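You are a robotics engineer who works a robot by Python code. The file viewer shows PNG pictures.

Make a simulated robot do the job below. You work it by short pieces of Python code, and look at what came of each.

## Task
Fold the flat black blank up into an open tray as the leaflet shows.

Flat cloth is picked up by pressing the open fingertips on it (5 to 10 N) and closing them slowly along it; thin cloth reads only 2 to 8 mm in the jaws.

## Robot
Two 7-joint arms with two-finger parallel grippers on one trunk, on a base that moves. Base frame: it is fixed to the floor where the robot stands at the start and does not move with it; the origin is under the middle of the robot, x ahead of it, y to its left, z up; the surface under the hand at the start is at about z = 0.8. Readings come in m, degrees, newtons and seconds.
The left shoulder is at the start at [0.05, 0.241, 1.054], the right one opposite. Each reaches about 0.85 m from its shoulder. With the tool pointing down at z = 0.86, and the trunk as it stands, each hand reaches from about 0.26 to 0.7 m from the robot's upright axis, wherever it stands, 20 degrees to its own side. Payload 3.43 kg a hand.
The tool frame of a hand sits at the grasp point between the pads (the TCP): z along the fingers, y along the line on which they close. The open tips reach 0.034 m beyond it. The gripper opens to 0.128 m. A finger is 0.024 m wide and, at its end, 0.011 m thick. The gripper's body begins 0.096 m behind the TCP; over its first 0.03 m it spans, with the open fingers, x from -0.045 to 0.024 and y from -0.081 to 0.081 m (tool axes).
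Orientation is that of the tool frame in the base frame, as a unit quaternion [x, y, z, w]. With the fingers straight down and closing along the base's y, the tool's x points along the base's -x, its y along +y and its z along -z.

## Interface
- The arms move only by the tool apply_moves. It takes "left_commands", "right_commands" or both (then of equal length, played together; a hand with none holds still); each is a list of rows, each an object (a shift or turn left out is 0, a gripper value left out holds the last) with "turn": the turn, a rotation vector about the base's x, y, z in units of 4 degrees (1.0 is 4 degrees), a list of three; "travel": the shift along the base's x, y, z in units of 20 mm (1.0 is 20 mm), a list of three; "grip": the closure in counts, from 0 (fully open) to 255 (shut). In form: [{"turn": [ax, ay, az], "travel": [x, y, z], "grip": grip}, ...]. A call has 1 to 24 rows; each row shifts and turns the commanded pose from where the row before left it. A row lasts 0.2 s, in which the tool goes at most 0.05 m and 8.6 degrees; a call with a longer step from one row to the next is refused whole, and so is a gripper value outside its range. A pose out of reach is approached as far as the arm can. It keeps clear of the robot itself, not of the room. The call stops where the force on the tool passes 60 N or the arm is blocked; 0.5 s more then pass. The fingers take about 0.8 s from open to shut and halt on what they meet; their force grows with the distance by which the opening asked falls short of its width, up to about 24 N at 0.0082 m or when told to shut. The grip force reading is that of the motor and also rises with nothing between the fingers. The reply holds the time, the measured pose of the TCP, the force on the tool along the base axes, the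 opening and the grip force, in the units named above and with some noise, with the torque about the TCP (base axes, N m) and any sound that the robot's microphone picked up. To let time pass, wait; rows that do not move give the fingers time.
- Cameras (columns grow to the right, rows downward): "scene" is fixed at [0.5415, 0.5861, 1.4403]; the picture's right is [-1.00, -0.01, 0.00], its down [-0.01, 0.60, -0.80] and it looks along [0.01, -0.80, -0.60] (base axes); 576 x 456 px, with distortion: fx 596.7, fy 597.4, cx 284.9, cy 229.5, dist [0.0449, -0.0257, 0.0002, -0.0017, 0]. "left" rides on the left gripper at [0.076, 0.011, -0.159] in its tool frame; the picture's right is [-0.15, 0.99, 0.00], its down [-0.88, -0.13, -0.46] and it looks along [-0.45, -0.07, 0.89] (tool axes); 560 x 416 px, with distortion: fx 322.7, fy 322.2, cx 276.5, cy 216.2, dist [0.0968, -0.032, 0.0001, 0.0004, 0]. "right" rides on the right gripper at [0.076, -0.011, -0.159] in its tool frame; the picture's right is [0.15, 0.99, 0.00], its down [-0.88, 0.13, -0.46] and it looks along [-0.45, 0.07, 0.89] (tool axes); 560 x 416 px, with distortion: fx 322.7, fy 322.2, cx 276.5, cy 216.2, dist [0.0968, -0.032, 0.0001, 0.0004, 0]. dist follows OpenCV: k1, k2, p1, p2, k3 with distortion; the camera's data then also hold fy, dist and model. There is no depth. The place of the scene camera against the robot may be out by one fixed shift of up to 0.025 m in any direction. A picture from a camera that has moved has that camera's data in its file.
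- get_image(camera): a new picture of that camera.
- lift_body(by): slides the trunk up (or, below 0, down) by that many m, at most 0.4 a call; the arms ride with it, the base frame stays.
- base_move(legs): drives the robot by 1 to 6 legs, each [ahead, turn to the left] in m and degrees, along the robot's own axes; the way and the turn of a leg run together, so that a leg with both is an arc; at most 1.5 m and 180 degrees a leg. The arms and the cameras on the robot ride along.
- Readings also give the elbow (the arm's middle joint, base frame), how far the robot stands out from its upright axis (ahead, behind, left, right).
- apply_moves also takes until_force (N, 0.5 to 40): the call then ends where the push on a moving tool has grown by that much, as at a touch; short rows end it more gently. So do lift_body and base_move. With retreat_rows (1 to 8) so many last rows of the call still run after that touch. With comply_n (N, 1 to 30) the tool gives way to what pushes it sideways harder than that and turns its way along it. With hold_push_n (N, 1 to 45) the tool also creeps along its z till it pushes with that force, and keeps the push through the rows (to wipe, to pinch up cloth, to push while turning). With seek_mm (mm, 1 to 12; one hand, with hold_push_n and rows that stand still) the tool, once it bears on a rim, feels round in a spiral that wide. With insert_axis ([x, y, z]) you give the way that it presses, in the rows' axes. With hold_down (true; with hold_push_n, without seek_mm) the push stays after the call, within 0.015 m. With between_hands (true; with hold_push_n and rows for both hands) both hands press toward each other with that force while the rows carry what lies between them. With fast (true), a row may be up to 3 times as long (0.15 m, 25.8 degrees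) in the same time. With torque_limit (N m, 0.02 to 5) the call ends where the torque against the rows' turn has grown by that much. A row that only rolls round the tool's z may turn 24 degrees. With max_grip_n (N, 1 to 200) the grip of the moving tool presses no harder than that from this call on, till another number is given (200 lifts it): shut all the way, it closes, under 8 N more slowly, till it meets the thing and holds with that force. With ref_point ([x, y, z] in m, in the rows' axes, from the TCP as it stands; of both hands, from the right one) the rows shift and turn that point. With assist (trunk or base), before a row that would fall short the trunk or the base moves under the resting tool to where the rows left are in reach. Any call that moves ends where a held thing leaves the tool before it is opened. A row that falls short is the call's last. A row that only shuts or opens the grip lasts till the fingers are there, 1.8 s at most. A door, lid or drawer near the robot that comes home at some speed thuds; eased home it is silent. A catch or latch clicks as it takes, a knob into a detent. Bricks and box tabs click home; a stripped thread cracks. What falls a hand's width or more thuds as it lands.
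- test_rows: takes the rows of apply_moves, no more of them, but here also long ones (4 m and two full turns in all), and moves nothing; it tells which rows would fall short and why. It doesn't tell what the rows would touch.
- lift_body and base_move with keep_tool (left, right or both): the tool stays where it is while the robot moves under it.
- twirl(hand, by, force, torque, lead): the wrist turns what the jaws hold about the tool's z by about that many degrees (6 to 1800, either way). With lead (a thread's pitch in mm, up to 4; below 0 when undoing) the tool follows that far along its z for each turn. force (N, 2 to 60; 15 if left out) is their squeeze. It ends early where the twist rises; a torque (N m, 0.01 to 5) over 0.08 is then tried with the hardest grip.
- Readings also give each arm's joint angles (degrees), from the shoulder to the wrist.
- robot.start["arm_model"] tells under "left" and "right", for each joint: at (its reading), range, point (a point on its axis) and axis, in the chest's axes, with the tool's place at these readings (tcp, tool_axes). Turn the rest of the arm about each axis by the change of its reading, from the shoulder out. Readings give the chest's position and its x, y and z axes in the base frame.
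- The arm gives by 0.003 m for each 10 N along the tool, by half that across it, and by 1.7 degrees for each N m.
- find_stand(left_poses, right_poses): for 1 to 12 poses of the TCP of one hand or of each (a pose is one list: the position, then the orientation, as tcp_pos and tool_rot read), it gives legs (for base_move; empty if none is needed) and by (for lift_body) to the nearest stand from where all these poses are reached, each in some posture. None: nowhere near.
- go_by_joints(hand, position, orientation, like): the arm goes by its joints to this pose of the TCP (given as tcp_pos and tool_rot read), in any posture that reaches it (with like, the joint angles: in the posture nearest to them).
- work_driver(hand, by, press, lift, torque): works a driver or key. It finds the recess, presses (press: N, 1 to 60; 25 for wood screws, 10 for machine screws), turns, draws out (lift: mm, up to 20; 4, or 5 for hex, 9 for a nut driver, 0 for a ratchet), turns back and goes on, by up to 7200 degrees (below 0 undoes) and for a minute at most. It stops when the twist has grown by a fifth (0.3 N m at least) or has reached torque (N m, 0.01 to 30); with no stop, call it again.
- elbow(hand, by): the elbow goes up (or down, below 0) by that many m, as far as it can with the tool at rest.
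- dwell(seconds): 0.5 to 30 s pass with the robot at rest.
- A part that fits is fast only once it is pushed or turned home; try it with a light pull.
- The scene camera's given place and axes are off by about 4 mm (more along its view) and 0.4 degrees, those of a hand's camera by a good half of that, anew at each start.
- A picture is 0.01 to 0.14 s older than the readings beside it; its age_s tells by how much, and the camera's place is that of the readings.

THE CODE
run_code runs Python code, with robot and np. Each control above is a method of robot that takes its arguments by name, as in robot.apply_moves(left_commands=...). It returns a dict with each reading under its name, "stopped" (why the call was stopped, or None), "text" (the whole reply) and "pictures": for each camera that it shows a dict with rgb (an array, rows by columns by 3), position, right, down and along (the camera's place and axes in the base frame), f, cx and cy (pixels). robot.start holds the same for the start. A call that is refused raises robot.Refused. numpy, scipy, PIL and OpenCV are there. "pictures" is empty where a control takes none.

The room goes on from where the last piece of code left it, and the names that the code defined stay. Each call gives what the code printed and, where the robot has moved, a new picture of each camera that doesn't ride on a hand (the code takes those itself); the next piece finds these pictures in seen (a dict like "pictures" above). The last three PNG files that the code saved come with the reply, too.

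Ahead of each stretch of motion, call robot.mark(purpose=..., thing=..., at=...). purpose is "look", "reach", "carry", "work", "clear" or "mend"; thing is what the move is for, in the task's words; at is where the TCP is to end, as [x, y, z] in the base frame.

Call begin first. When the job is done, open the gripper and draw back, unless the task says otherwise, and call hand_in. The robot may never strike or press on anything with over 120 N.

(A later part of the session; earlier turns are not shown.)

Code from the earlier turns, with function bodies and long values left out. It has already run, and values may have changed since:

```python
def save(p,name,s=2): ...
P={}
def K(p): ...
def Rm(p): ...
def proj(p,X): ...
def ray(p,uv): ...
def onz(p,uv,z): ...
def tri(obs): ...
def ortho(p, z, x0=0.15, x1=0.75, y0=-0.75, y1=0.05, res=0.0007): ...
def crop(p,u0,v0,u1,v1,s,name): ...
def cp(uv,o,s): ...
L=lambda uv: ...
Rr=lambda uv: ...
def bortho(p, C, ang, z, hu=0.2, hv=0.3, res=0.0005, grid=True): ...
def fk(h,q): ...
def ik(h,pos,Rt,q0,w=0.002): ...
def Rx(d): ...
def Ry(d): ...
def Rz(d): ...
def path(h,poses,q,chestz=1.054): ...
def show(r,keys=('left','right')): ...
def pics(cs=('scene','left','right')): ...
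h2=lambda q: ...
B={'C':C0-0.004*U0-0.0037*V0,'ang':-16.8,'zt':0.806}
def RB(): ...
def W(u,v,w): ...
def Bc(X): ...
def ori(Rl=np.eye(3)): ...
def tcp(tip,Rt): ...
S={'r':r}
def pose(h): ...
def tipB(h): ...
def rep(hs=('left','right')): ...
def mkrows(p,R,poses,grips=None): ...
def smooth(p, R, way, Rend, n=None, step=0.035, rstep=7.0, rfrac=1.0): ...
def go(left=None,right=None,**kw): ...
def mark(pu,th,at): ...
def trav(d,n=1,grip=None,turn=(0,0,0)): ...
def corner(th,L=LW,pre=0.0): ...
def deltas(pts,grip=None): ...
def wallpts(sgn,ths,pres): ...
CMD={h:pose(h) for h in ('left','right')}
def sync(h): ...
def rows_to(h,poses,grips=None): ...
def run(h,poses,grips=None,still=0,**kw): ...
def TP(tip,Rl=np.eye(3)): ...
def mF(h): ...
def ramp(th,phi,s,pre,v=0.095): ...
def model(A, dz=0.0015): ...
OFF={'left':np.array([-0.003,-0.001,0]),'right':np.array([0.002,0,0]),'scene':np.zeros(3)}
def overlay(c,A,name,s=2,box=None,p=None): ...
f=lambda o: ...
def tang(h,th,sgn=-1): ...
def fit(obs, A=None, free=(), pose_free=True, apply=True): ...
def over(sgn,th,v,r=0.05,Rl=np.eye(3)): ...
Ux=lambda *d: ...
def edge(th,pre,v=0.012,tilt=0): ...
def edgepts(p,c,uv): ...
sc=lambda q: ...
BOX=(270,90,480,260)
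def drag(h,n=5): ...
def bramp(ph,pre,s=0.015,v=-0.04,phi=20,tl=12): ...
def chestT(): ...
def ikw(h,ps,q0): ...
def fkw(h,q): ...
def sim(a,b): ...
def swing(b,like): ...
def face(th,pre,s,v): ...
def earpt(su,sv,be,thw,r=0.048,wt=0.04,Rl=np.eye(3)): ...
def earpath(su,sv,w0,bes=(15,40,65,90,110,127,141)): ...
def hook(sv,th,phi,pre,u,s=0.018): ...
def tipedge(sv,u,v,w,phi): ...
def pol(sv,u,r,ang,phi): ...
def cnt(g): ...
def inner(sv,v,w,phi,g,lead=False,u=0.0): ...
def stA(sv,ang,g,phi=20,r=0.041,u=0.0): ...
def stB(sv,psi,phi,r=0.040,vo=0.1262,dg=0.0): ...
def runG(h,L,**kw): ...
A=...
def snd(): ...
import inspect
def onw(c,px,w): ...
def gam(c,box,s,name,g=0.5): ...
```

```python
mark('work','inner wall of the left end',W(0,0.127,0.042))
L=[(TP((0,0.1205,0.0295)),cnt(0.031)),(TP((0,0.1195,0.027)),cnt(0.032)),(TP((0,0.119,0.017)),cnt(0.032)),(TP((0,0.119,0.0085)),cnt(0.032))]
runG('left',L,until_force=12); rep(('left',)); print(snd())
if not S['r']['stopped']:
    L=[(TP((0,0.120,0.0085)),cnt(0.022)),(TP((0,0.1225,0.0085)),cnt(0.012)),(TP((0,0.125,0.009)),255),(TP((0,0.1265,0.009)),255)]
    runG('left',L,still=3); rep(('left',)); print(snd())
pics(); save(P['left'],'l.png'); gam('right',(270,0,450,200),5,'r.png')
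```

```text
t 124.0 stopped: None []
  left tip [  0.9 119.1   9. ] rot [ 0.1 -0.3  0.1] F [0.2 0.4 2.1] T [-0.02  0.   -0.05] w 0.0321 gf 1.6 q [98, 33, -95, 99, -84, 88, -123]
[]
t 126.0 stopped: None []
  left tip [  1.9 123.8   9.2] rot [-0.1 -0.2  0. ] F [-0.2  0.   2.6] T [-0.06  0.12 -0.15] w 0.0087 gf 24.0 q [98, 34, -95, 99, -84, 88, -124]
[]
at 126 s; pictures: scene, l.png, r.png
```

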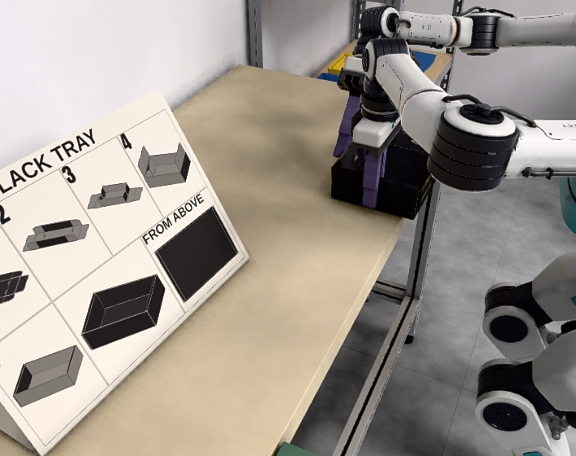

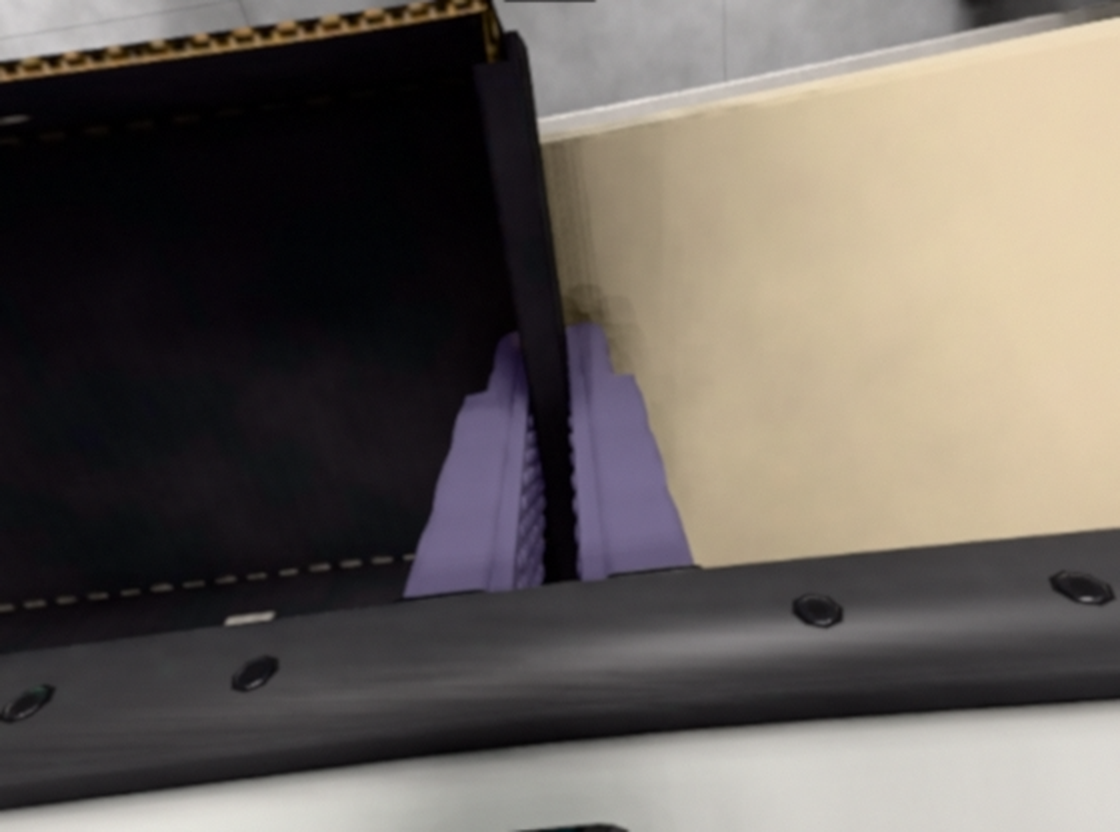

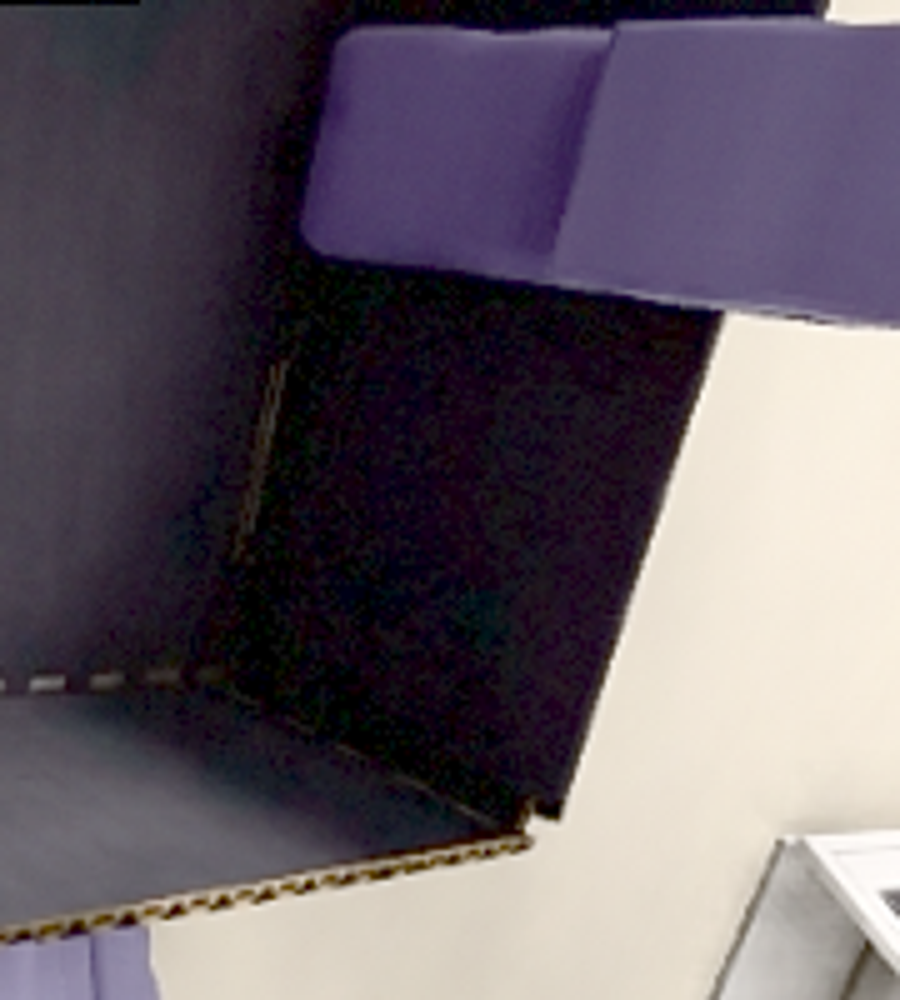

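```python
print(S['r']['text'])
mark('work','inner wall of the left end, tabs into the slots',W(0,0.125,0.038))
go(left=trav((0,-0.001,-0.011),4,grip=255)+trav((0,0,0),1),until_force=36,max_grip_n=15); rep(('left',)); print(snd())
pics(); save(P['left'],'l.png'); gam('right',(270,0,450,200),5,'r.png')
```

```text
clock: 126.0
left_tcp_pos: [0.3907, -0.3204, 0.8442]
left_tool_rot: [0.222, 0.975, -0.001, 0.002]
left_ft_force: [-0.2, 0.1, 2.6]
left_mean force: [-1.11, 0.29, 3.58]
left_torque: [0.0, 0.13, -0.15]
left_grip_width: 0.0087
left_grip_force: 24.0
left_joint angles: [97.9, 34.5, -95.2, 99.4, -84.0, 88.1, -123.5]
left_elbow: [0.3297, -0.0225, 1.0865]
right_tcp_pos: [0.4357, -0.4443, 0.8709]
right_tool_rot: [0.21, 0.916, 0.333, 0.079]
right_ft_force: [1.0, 1.0, -0.8]
right_mean force: [1.72, -0.41, -0.09]
right_torque: [0.0, -0.02, -0.04]
right_grip_width: 0.0
right_grip_force: 19.5
right_joint angles: [73.4, 22.4, -65.1, 82.4, -90.0, 69.8, -118.4]
right_elbow: [0.122, -0.7344, 0.9767]
left joints allow a turn about the tool's z of: [40.0, -300.0]
trunk travel left (down, up): [-0.224, 0.177]
robot x, y, heading: [-0.0862, -0.3098, -17.6]
stands out: [0.579, 0.28, 0.462, 0.415]
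chest position: [-0.0921, -0.3105, 1.0525]
chest axes: [[0.9532, -0.3023, 0.0002], [0.3023, 0.9532, 0.0001], [-0.0002, 0.0, 1.0]]
stops so far: 1, the hardest at 79 N
t 127.7 stopped: None ['heard: click, click']
  left tip [  1.4 125.4   6.2] rot [ 0.3 -0.4 -0.3] F [-3.7  0.8 18. ] T [ 0.07 -0.05 -0.07] w 0.0094 gf 14.1 q [99, 34, -97, 99, -84, 87, -124]
['heard: click, click']
at 128 s; pictures: scene, l.png, r.png
```

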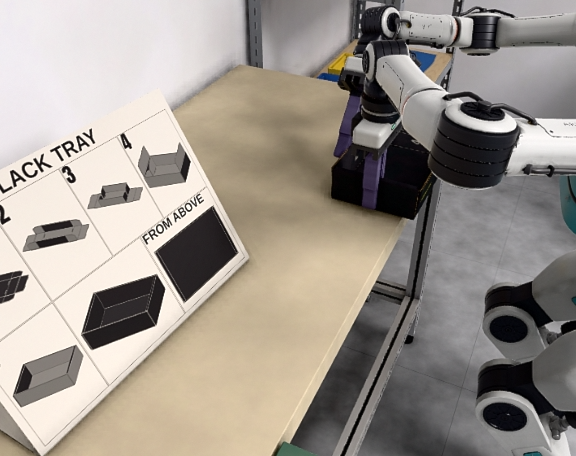

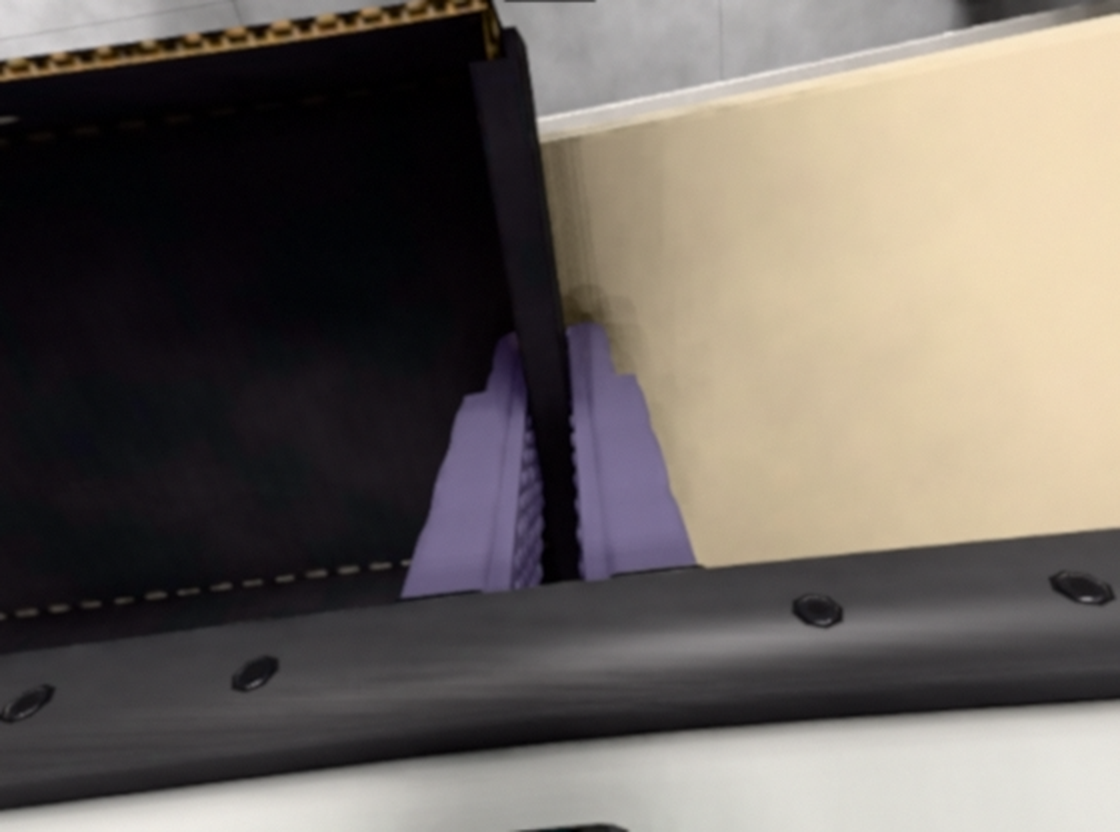

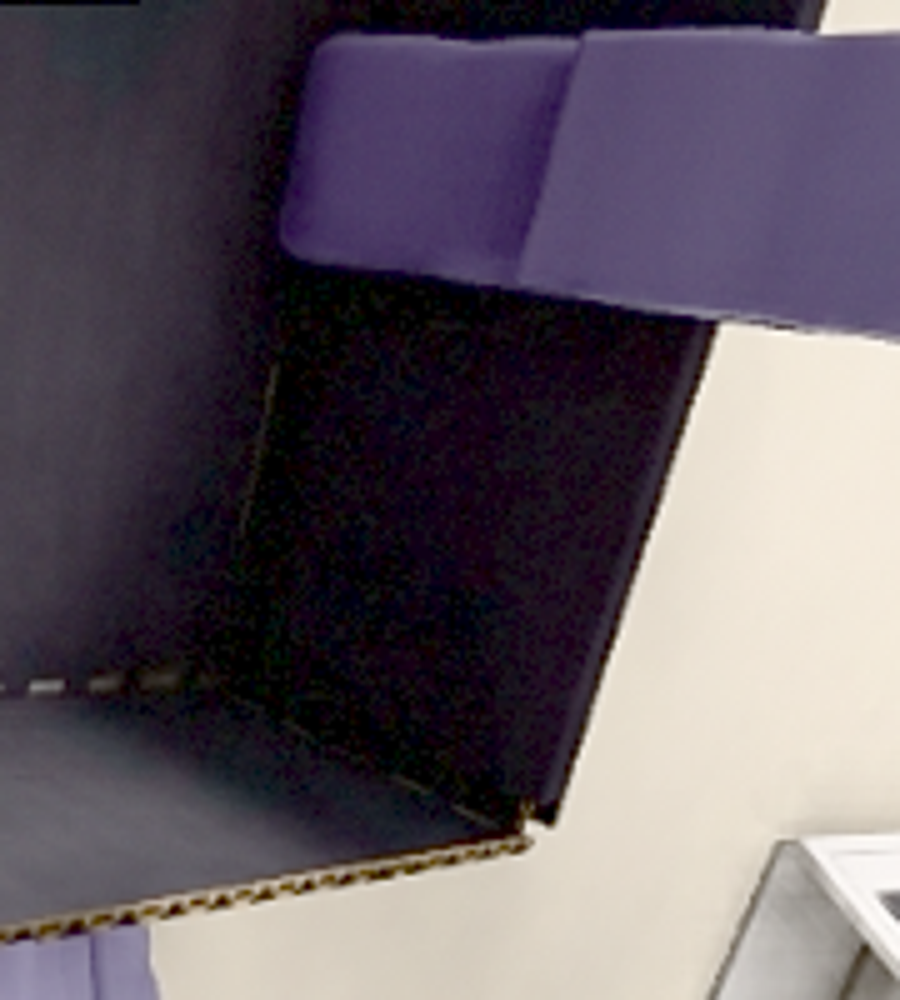

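```python
for c,q,w in [('left',(5,613),.003),('left',(408,563),.003),('left',(10,143),.003),('left',(380,92),.003),('left',(472,63),.0663),('left',(505,60),.0663),('left',(520,30),.065)]:
    print(c,q,onw(c,h2(q),w))
save(P['right'],'r.png')
for k in ('left','right'):
    print(k,[np.round(j['range']).tolist() for j in robot.start['arm_model'][k]['joints']] if 'joints' in robot.start['arm_model'][k] else robot.start['arm_model'][k].keys())
sync('left')
Lp=[TP((0,0.125,0.08)),TP((0,0.06,0.08),Rx(-30)),TP((0,0.05,0.005),Rx(-30))]
print(robot.test_rows(left_commands=rows_to('left',Lp))['text'])
Rp=[TP((0.115,-0.05,0.045),Rx(20)),TP((0.115,-0.16,0.04))]+[TP(x) for x in earpath(1,-1,86,bes=(38,90,151))]+[TP((0,-0.1,0.08)),TP((-0.125,-0.16,0.04))]+[TP(x) for x in earpath(-1,-1,86,bes=(38,90,151))]+[TP((-0.05,-0.1,0.08)),hook(-1,0,35,-0.006,-0.068),hook(-1,35,35,0.002,-0.068),pol(-1,-0.068,0.111,56,29),pol(-1,-0.008,0.103,94,20),stA(-1,134,.034)[0],stB(-1,60,15,.035)[0],TP((0,-0.12,0.009))]
print(robot.test_rows(right_commands=rows_to('right',Rp))['text'])
```

```text
left (5, 613) [ 70.3 -91.8   3. ]
left (408, 563) [73.5 59.4  3. ]
left (10, 143) [-80.3  -6.5   3. ]
left (380, 92) [-79.6  92.3   3. ]
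left (472, 63) [-79.6 123.4  66.3]
left (505, 60) [-79.2 129.2  66.3]
left (520, 30) [-83.1 132.5  65. ]
left dict_keys(['at', 'range', 'point', 'axis', 'slides', 'tcp', 'tool_axes'])
right dict_keys(['at', 'range', 'point', 'axis', 'slides', 'tcp', 'tool_axes'])
every row is in reach
every row is in reach
at 128 s; pictures: scene, r.png
```

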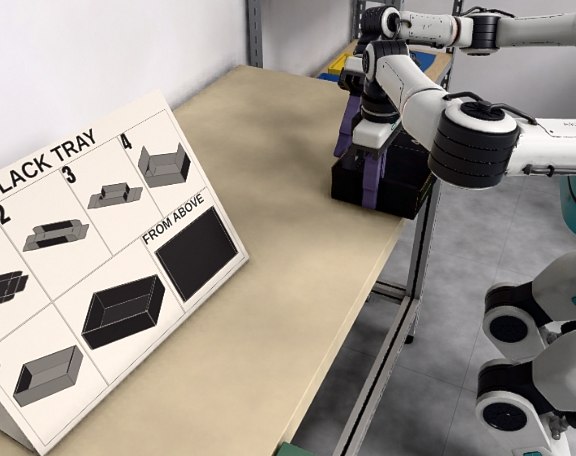

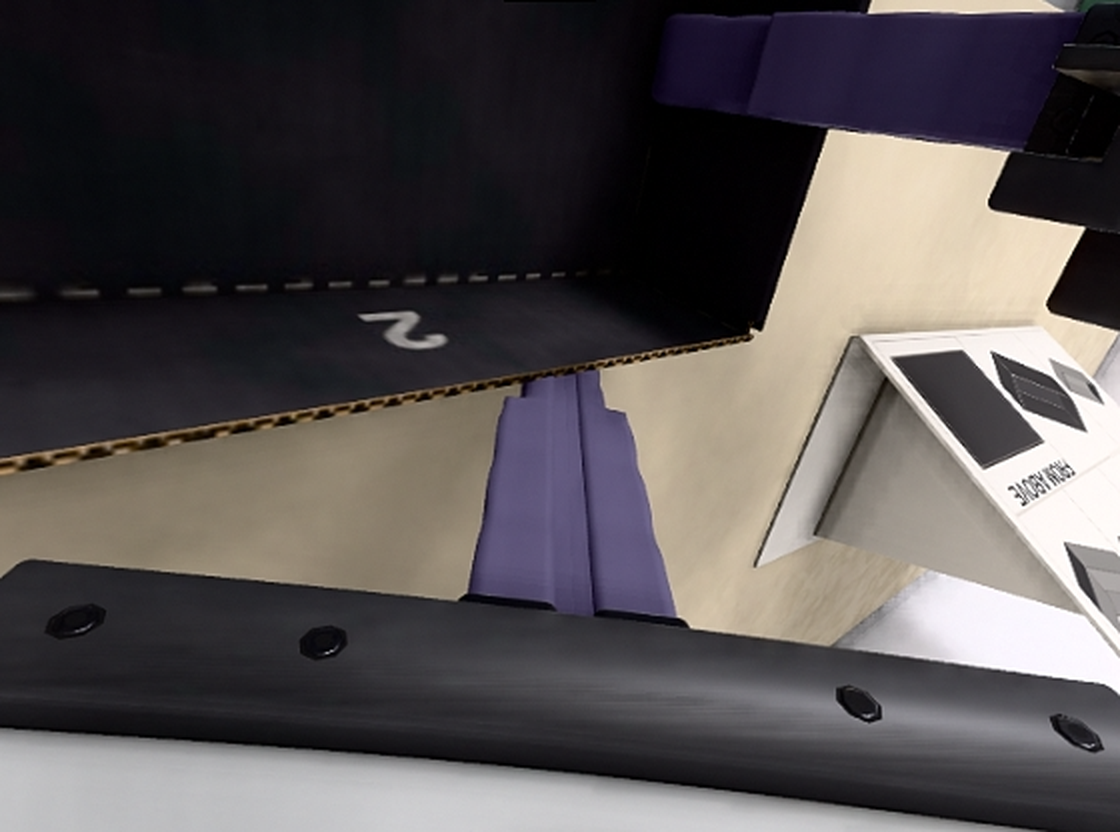

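```python
CMD['left']=TP((0,0.1255,-0.002))
B['C']=B['C']+RB()@np.array([-0.004,0.0058,0]); B['ang']-=0.8
l0=Bc(CMD['left'][0]); print(l0, Bc(CMD['right'][0]))
u0,v0=l0[0],l0[1]
Lp=[TP((u0,v0,0.006),Rz(0.8)),TP((u0,v0,0.009),Rz(0.6)),TP((u0,v0,0.042),Rz(0.3)),TP((u0,v0-0.001,0.079)),TP((0.002,0.092,0.083),Rx(-8)),TP((0.002,0.066,0.068),Rx(-16)),TP((0.002,0.052,0.04),Rx(-23.5)),TP((0.002,0.045,0.013),Rx(-30))]
Lg=[cnt(0.03)]*4+[255]*4
s=np.array([.06,.18,.33,.49,.65,.8,.92,1.0]); us=[0.105,0.112,0.114,0.114,0.114,0.114,0.114,0.114]
Rp=[TP((u,0.050-0.216*x,0.042),Rx(40*(1-x))) for u,x in zip(us,s)]
# check the arm's links against the shelf post
q=S['r']['right_joint angles']
for ps in [Rp[-1],TP(earpath(1,-1,86,bes=(90,))[0]),TP((-0.125,-0.166,0.04)),hook(-1,0,35,-0.006,-0.066),hook(-1,35,35,0.002,-0.066),pol(-1,-0.008,0.103,94,20)]:
    o=ikw('right',ps,q); q=o[0] if isinstance(o,tuple) else o
    t,R,pts=fkw('right',q); print(np.round(q).tolist(),pts[[3,5,6]].round(2).tolist())
print(np.round(robot.start['arm_model']['right']['range']).tolist())
print(robot.test_rows(left_commands=rows_to('left',Lp,Lg),right_commands=rows_to('right',Rp))['text'])
```

```text
[0.00232834 0.11974418 0.032     ] [0.09660875 0.02869689 0.06804551]
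[88.0, 30.0, -76.0, 81.0, -93.0, 103.0, -120.0] [[0.11, -0.77, 1.05], [0.36, -0.62, 1.11], [0.36, -0.62, 1.06]]
[87.0, 30.0, -76.0, 99.0, -91.0, 103.0, -103.0] [[0.11, -0.77, 1.04], [0.31, -0.56, 1.11], [0.31, -0.56, 1.06]]
[87.0, 38.0, -74.0, 134.0, -81.0, 102.0, -75.0] [[0.07, -0.8, 1.05], [0.15, -0.52, 1.11], [0.15, -0.52, 1.06]]
[75.0, 90.0, -86.0, 129.0, -70.0, 57.0, -142.0] [[-0.19, -0.86, 1.05], [0.09, -0.77, 1.0], [0.1, -0.74, 0.96]]
[84.0, 86.0, -79.0, 131.0, -65.0, 66.0, -129.0] [[-0.17, -0.86, 1.05], [0.1, -0.74, 1.08], [0.12, -0.71, 1.03]]
[100.0, 48.0, -83.0, 114.0, -73.0, 81.0, -104.0] [[0.02, -0.83, 1.09], [0.23, -0.62, 1.16], [0.24, -0.6, 1.1]]
[[-66.0, 170.0], [-23.0, 147.0], [-147.0, 147.0], [2.0, 144.0], [-164.0, 164.0], [-115.0, 115.0], [-172.0, 172.0]]
every row is in reach
at 128 s; pictures: scene
```

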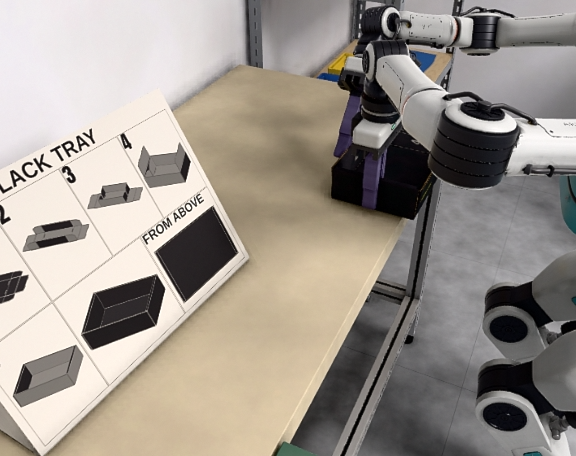

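```python
mark('reach','floor of the tray (left hand holds it) and the far right ear',Rp[-1][0])
r=go(left=rows_to('left',Lp,Lg),right=rows_to('right',Rp),max_grip_n=200); rep(); print(snd())
if not r['stopped']:
    CMD['left']=Lp[-1]; CMD['right']=Rp[-1]
    mark('work','hold the floor of the tray down',TP((0.002,0.045,0.008),Rx(-30))[0])
    go(left=trav((0,0,0),5),hold_push_n=26,insert_axis=[0,0,-1],hold_down=True); rep(); print(snd())
pics(); A.update({'n':87,'f':87,'nr':-13,'fr':0,'l4':90,'ls':90,'l5':90})
overlay('left',A,'l.png'); overlay('right',A,'r.png'); crop(P['scene'],*BOX,5,'s.png')
```

```text
t 130.3 stopped: None []
  left tip [ 3.4 45.4 14.2] rot [-29.6   0.   -0.1] F [-1.1 -0.5  0.2] T [ 0.01 -0.04 -0.03] w 0.0 gf 17.6 q [86, 43, -86, 100, -72, 70, -135]
  right tip [ 114.4 -166.    43.6] rot [0.  0.  0.1] F [-0.1 -0.2  0.5] T [-0.02  0.    0.01] w 0.0 gf 19.0 q [88, 30, -77, 81, -93, 102, -120]
[]
t 131.7 stopped: None []
  left tip [ 3.3 43.4  4.7] rot [-30.2  -0.3  -0.1] F [-4.4  3.9 23.5] T [-0.08  0.15 -0.02] w 0.0 gf 17.1 q [84, 43, -86, 100, -73, 69, -136]
  right tip [ 115.8 -166.7   43. ] rot [ 0.2 -0.2  0.1] F [ 0.7 -0.2 -0.4] T [-0.    0.01  0.02] w 0.0 gf 18.8 q [88, 30, -77, 81, -93, 102, -120]
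[]
at 132 s; pictures: scene, l.png, r.png, s.png
```

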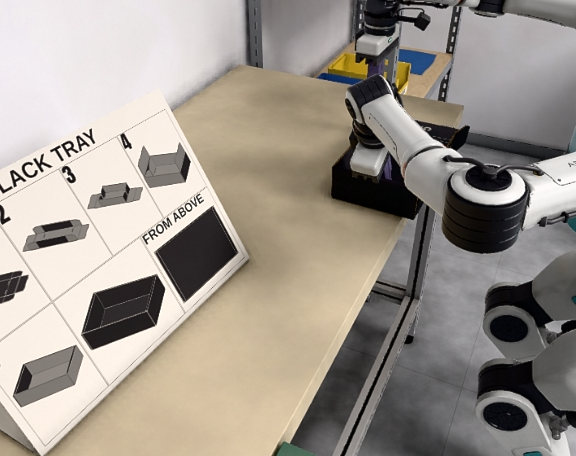

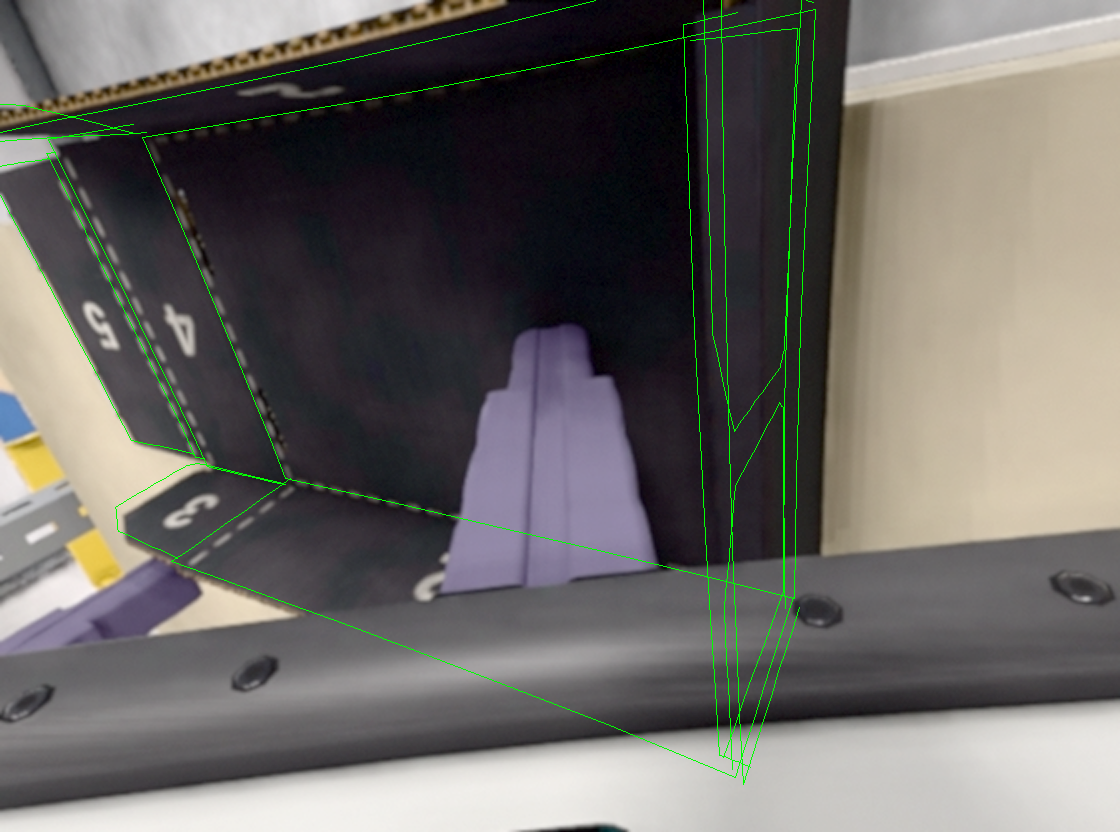

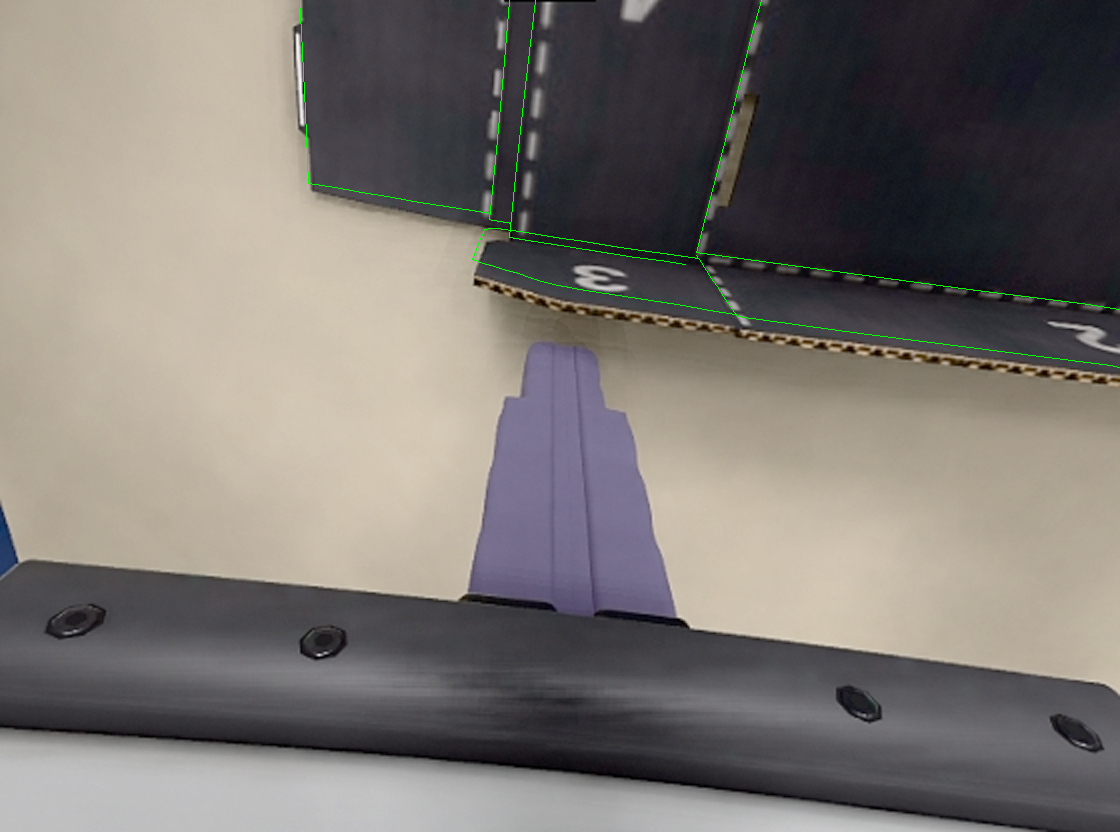

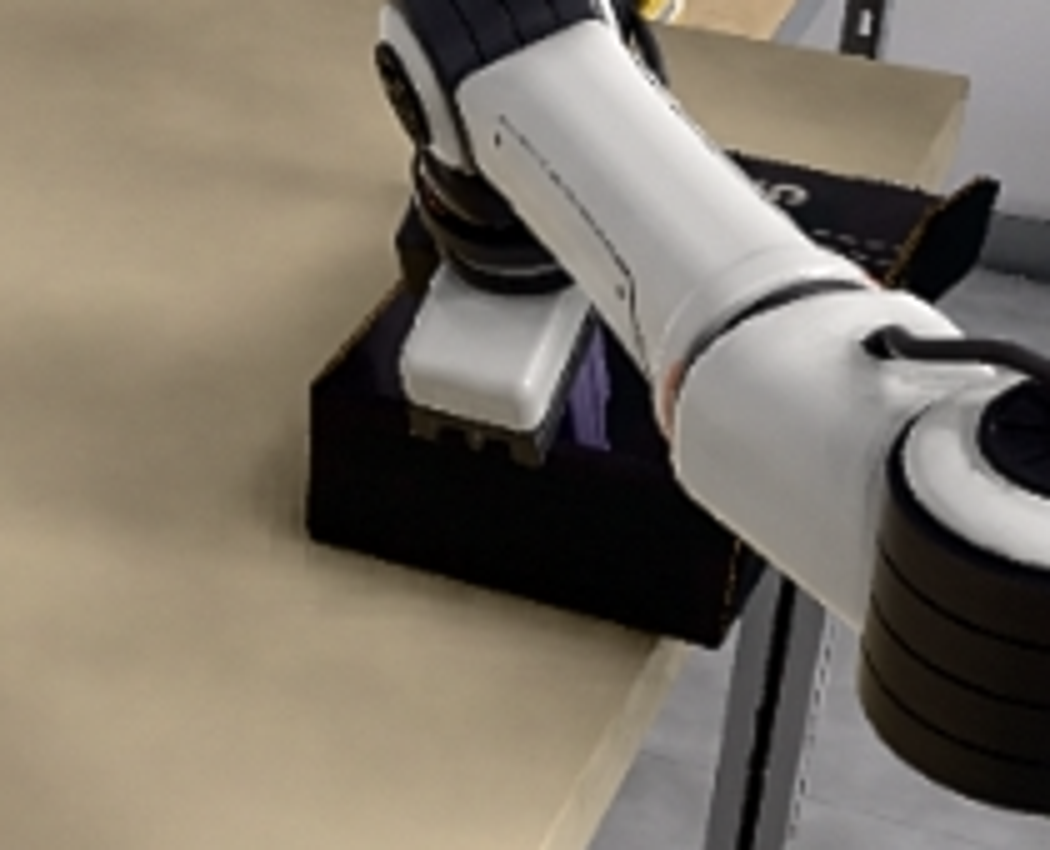

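```python
A=fit([('right','base',1,h2((701,256))),('left','base',1,h2((293,484))),('left','base',2,h2((147,142))),('right','r5',1,h2((311,189))),('right','f',2,h2((741,330))),('left','f',2,h2((186,565))),('right','fr',3,h2((475,280)))],A,free=('f','fr'))
for c,q,w in [('left',(850,10),.065),('left',(822,545),.065),('left',(765,300),.0663),('left',(702,100),.003),('left',(722,500),.003),('left',(500,8),.064),('left',(100,108),.064),('left',(860,100),0),('left',(1110,50),0)]:
    print(c,q,onw(c,h2(q),w))
gam('left',(300,0,480,300),3.5,'l.png'); gam('left',(0,0,200,150),5,'l2.png')
```

```text
shift [1.7 2.  0. ] ang -26.47 {'f': np.float64(85.2), 'fr': np.float64(-2.1)} res [-0.5  1.  -1.9 -1.4  0.3 -0.4  1.7  0.1 -0.3  0.2 -4.   2.   1.1  0.1]
left (850, 10) [-75.3 135.5  65. ]
left (822, 545) [  4.4 136.1  65. ]
left (765, 300) [-40.6 126.7  66.3]
left (702, 100) [-65.8  95.9   3. ]
left (722, 500) [43.1 97.9  3. ]
left (500, 8) [-84.6  85.9  64. ]
left (100, 108) [-83.3 -31.   64. ]
left (860, 100) [-60.9 127.9   0. ]
left (1110, 50) [-62.8 166.    0. ]
at 132 s; pictures: l.png, l2.png
```

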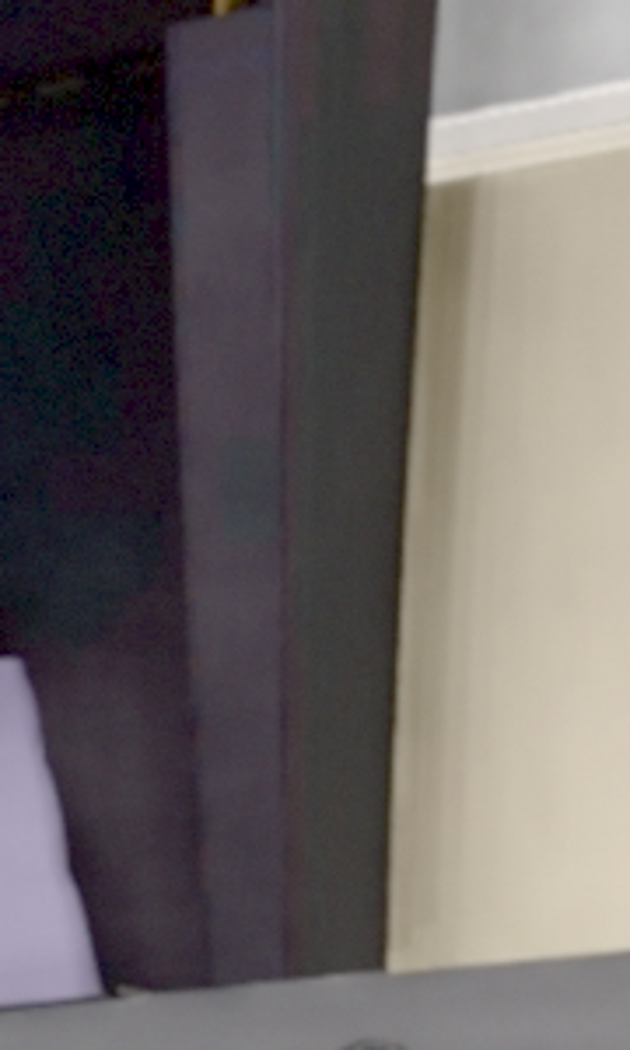

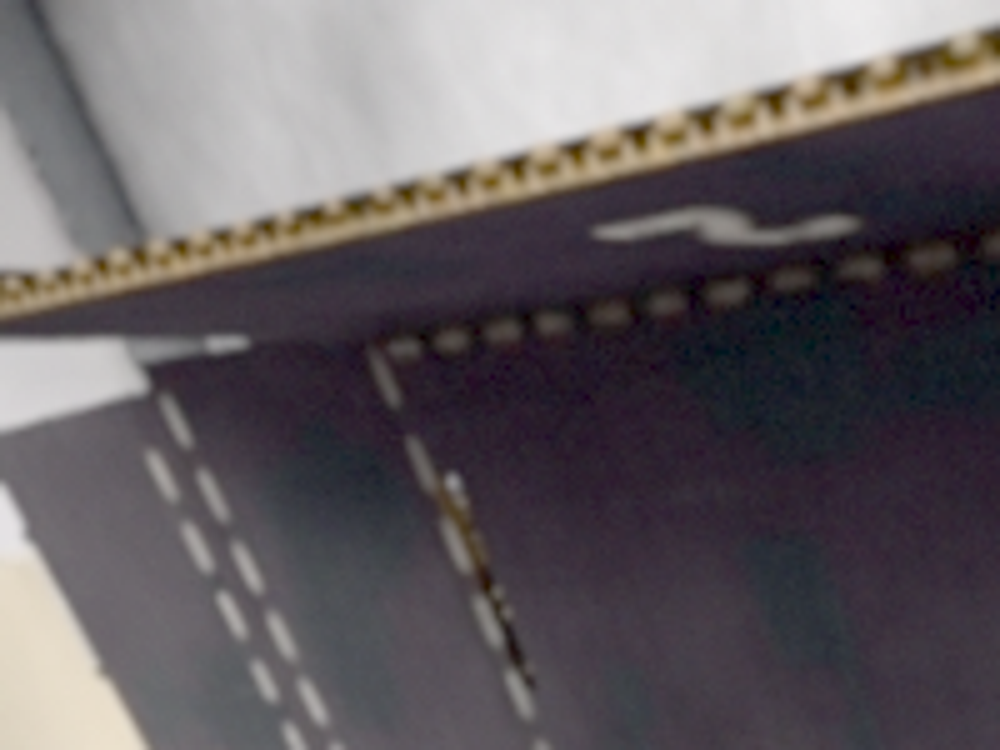

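```python
def earpath2(su,sv,w0,bes):
    return [earpt(su,sv,be,w0+np.interp(be,[0,20,60,90,140],[2,4,3,0,-3]),wt=np.interp(be,[0,90,140],[0.04,0.04,0.034])) for be in bes]
ep=earpath2(1,-1,85,(8,36,63,90,110,128,142,150)); print(np.round(ep,3))
mark('work','far right ear',TP(ep[-1])[0])
run('right',[TP(x) for x in ep]); rep(); print(snd())
if not S['r']['stopped']:
    e=ep[-1]
    cr=[e+[-0.006,-0.003,0.022],(0.018,-0.084,0.078),(-0.022,-0.104,0.08),(-0.062,-0.126,0.08),(-0.098,-0.150,0.079),(-0.119,-0.164,0.068),(-0.120,-0.166,0.042)]
    mark('reach','near right ear',TP(cr[-1])[0])
    run('right',[TP(np.array(x)) for x in cr]); rep(); print(snd())
pics(); A.update({'fr':75,'n':86.5})
overlay('left',A,'l.png'); overlay('right',A,'r.png')
```

```text
[[ 0.088 -0.174  0.04 ]
 [ 0.065 -0.17   0.04 ]
 [ 0.051 -0.154  0.04 ]
 [ 0.036 -0.132  0.04 ]
 [ 0.026 -0.116  0.038]
 [ 0.033 -0.102  0.035]
 [ 0.041 -0.094  0.034]
 [ 0.047 -0.09   0.034]]
t 134.3 stopped: None []
  left tip [ 1.6 41.4  4.6] rot [-30.3  -0.2  -0.1] F [-4.5  3.1 24.5] T [-0.09  0.12 -0.04] w 0.0 gf 16.9 q [84, 43, -86, 100, -73, 69, -136]
  right tip [ 47.  -89.6  37.2] rot [-0.1 -0.2  0.1] F [-1.1  0.7 -0.1] T [0.01 0.05 0.01] w 0.0 gf 19.3 q [90, 22, -80, 90, -91, 100, -104]
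[]
t 136.2 stopped: None []
  left tip [ 1.6 41.3  4.7] rot [-30.3  -0.2  -0.1] F [-3.5  2.7 24.7] T [-0.11  0.17 -0.04] w 0.0 gf 17.3 q [84, 43, -85, 100, -73, 69, -136]
  right tip [-120.2 -165.6   41.5] rot [-0.  -0.4 -0. ] F [-0.6 -0.4 -0.1] T [-0.    0.03  0.03] w 0.0 gf 18.9 q [94, 39, -81, 133, -80, 97, -77]
[]
at 136 s; pictures: scene, l.png, r.png
```

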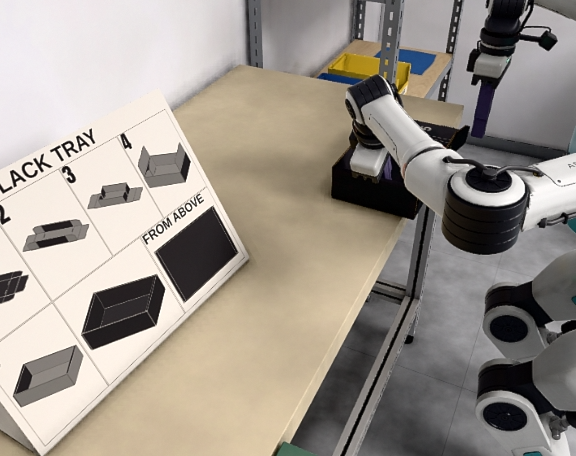

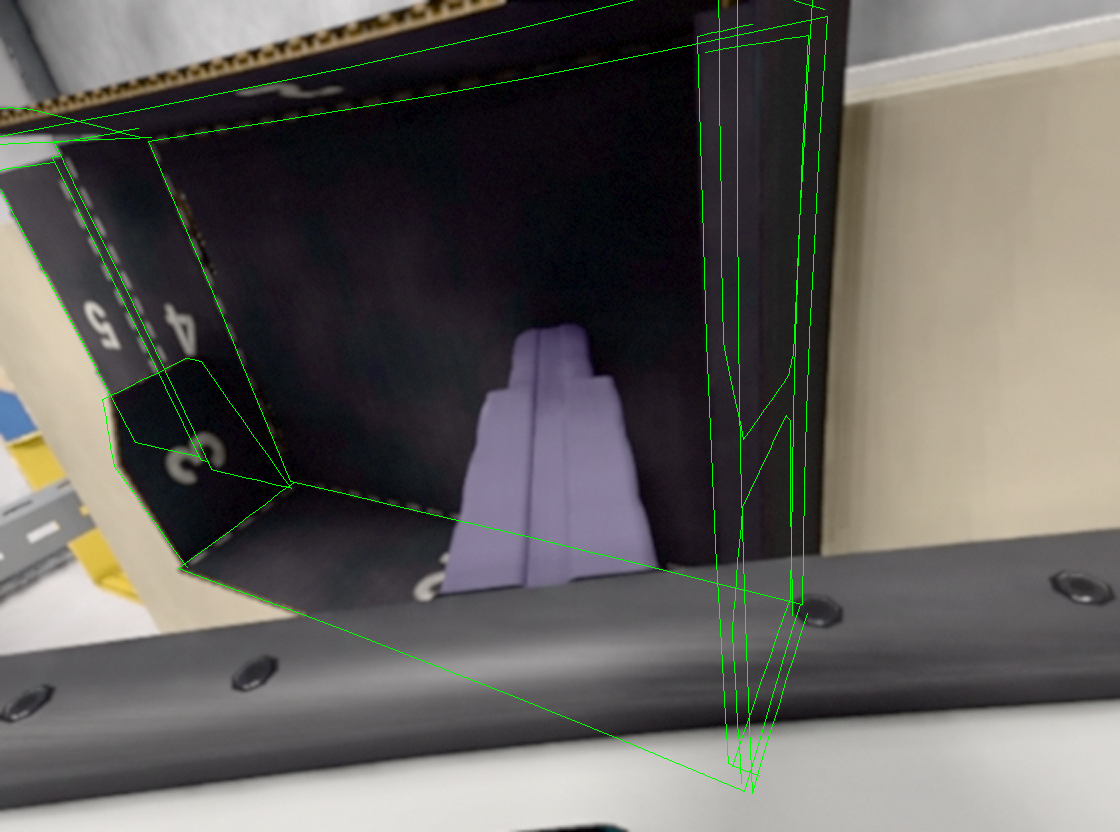

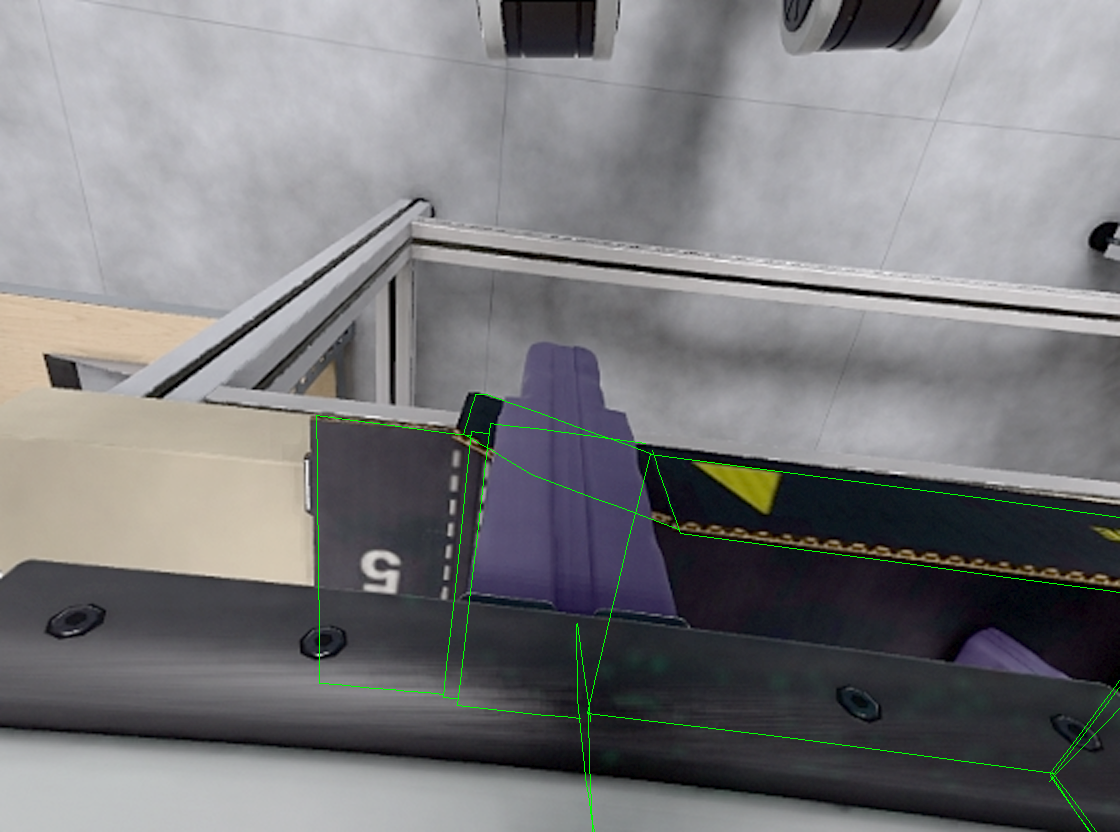

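```python
for c,q,w in [('right',(300,462),0),('right',(100,443),0),('right',(316,420),0.003),('right',(310,455),0.003),('right',(310,513),0.003),('left',(3,224),0)]:
    print(c,q,onw(c,h2(q),w))
gam('right',(60,180,260,300),5,'r0.png',0.8)
ep=earpath2(-1,-1,86,(2,34,62,90,110,128,142,151)); print(np.round(ep,3))
mark('work','near right ear',TP(ep[-1])[0])
run('right',[TP(x) for x in ep]); rep(); print(snd())
pics(); A.update({'nr':150})
overlay('left',A,'l.png'); overlay('right',A,'r.png')
```

```text
right (300, 462) [ -49.6 -262.6    0. ]
right (100, 443) [ -47.3 -338.9    0. ]
right (316, 420) [ -71.9 -254.8    3. ]
right (310, 455) [ -55.5 -257.5    3. ]
right (310, 513) [ -26.7 -258.1    3. ]
left (3, 224) [ -49.7 -278.7    0. ]
[[-0.092 -0.17   0.04 ]
 [-0.065 -0.171  0.04 ]
 [-0.05  -0.155  0.04 ]
 [-0.035 -0.132  0.04 ]
 [-0.025 -0.116  0.038]
 [-0.032 -0.102  0.035]
 [-0.041 -0.094  0.034]
 [-0.047 -0.089  0.034]]
t 138.2 stopped: None []
  left tip [ 1.7 41.2  4.7] rot [-30.3  -0.2  -0.1] F [-4.9  3.1 24.4] T [-0.12  0.17  0.  ] w 0.0 gf 17.2 q [84, 43, -85, 100, -73, 70, -136]
  right tip [-45.5 -91.   34.5] rot [-0.1 -0.5 -0. ] F [ 1.  -0.3  0. ] T [-0.01 -0.02 -0.01] w 0.0 gf 19.2 q [93, 25, -84, 110, -85, 96, -86]
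[]
at 138 s; pictures: scene, r0.png, l.png, r.png
```

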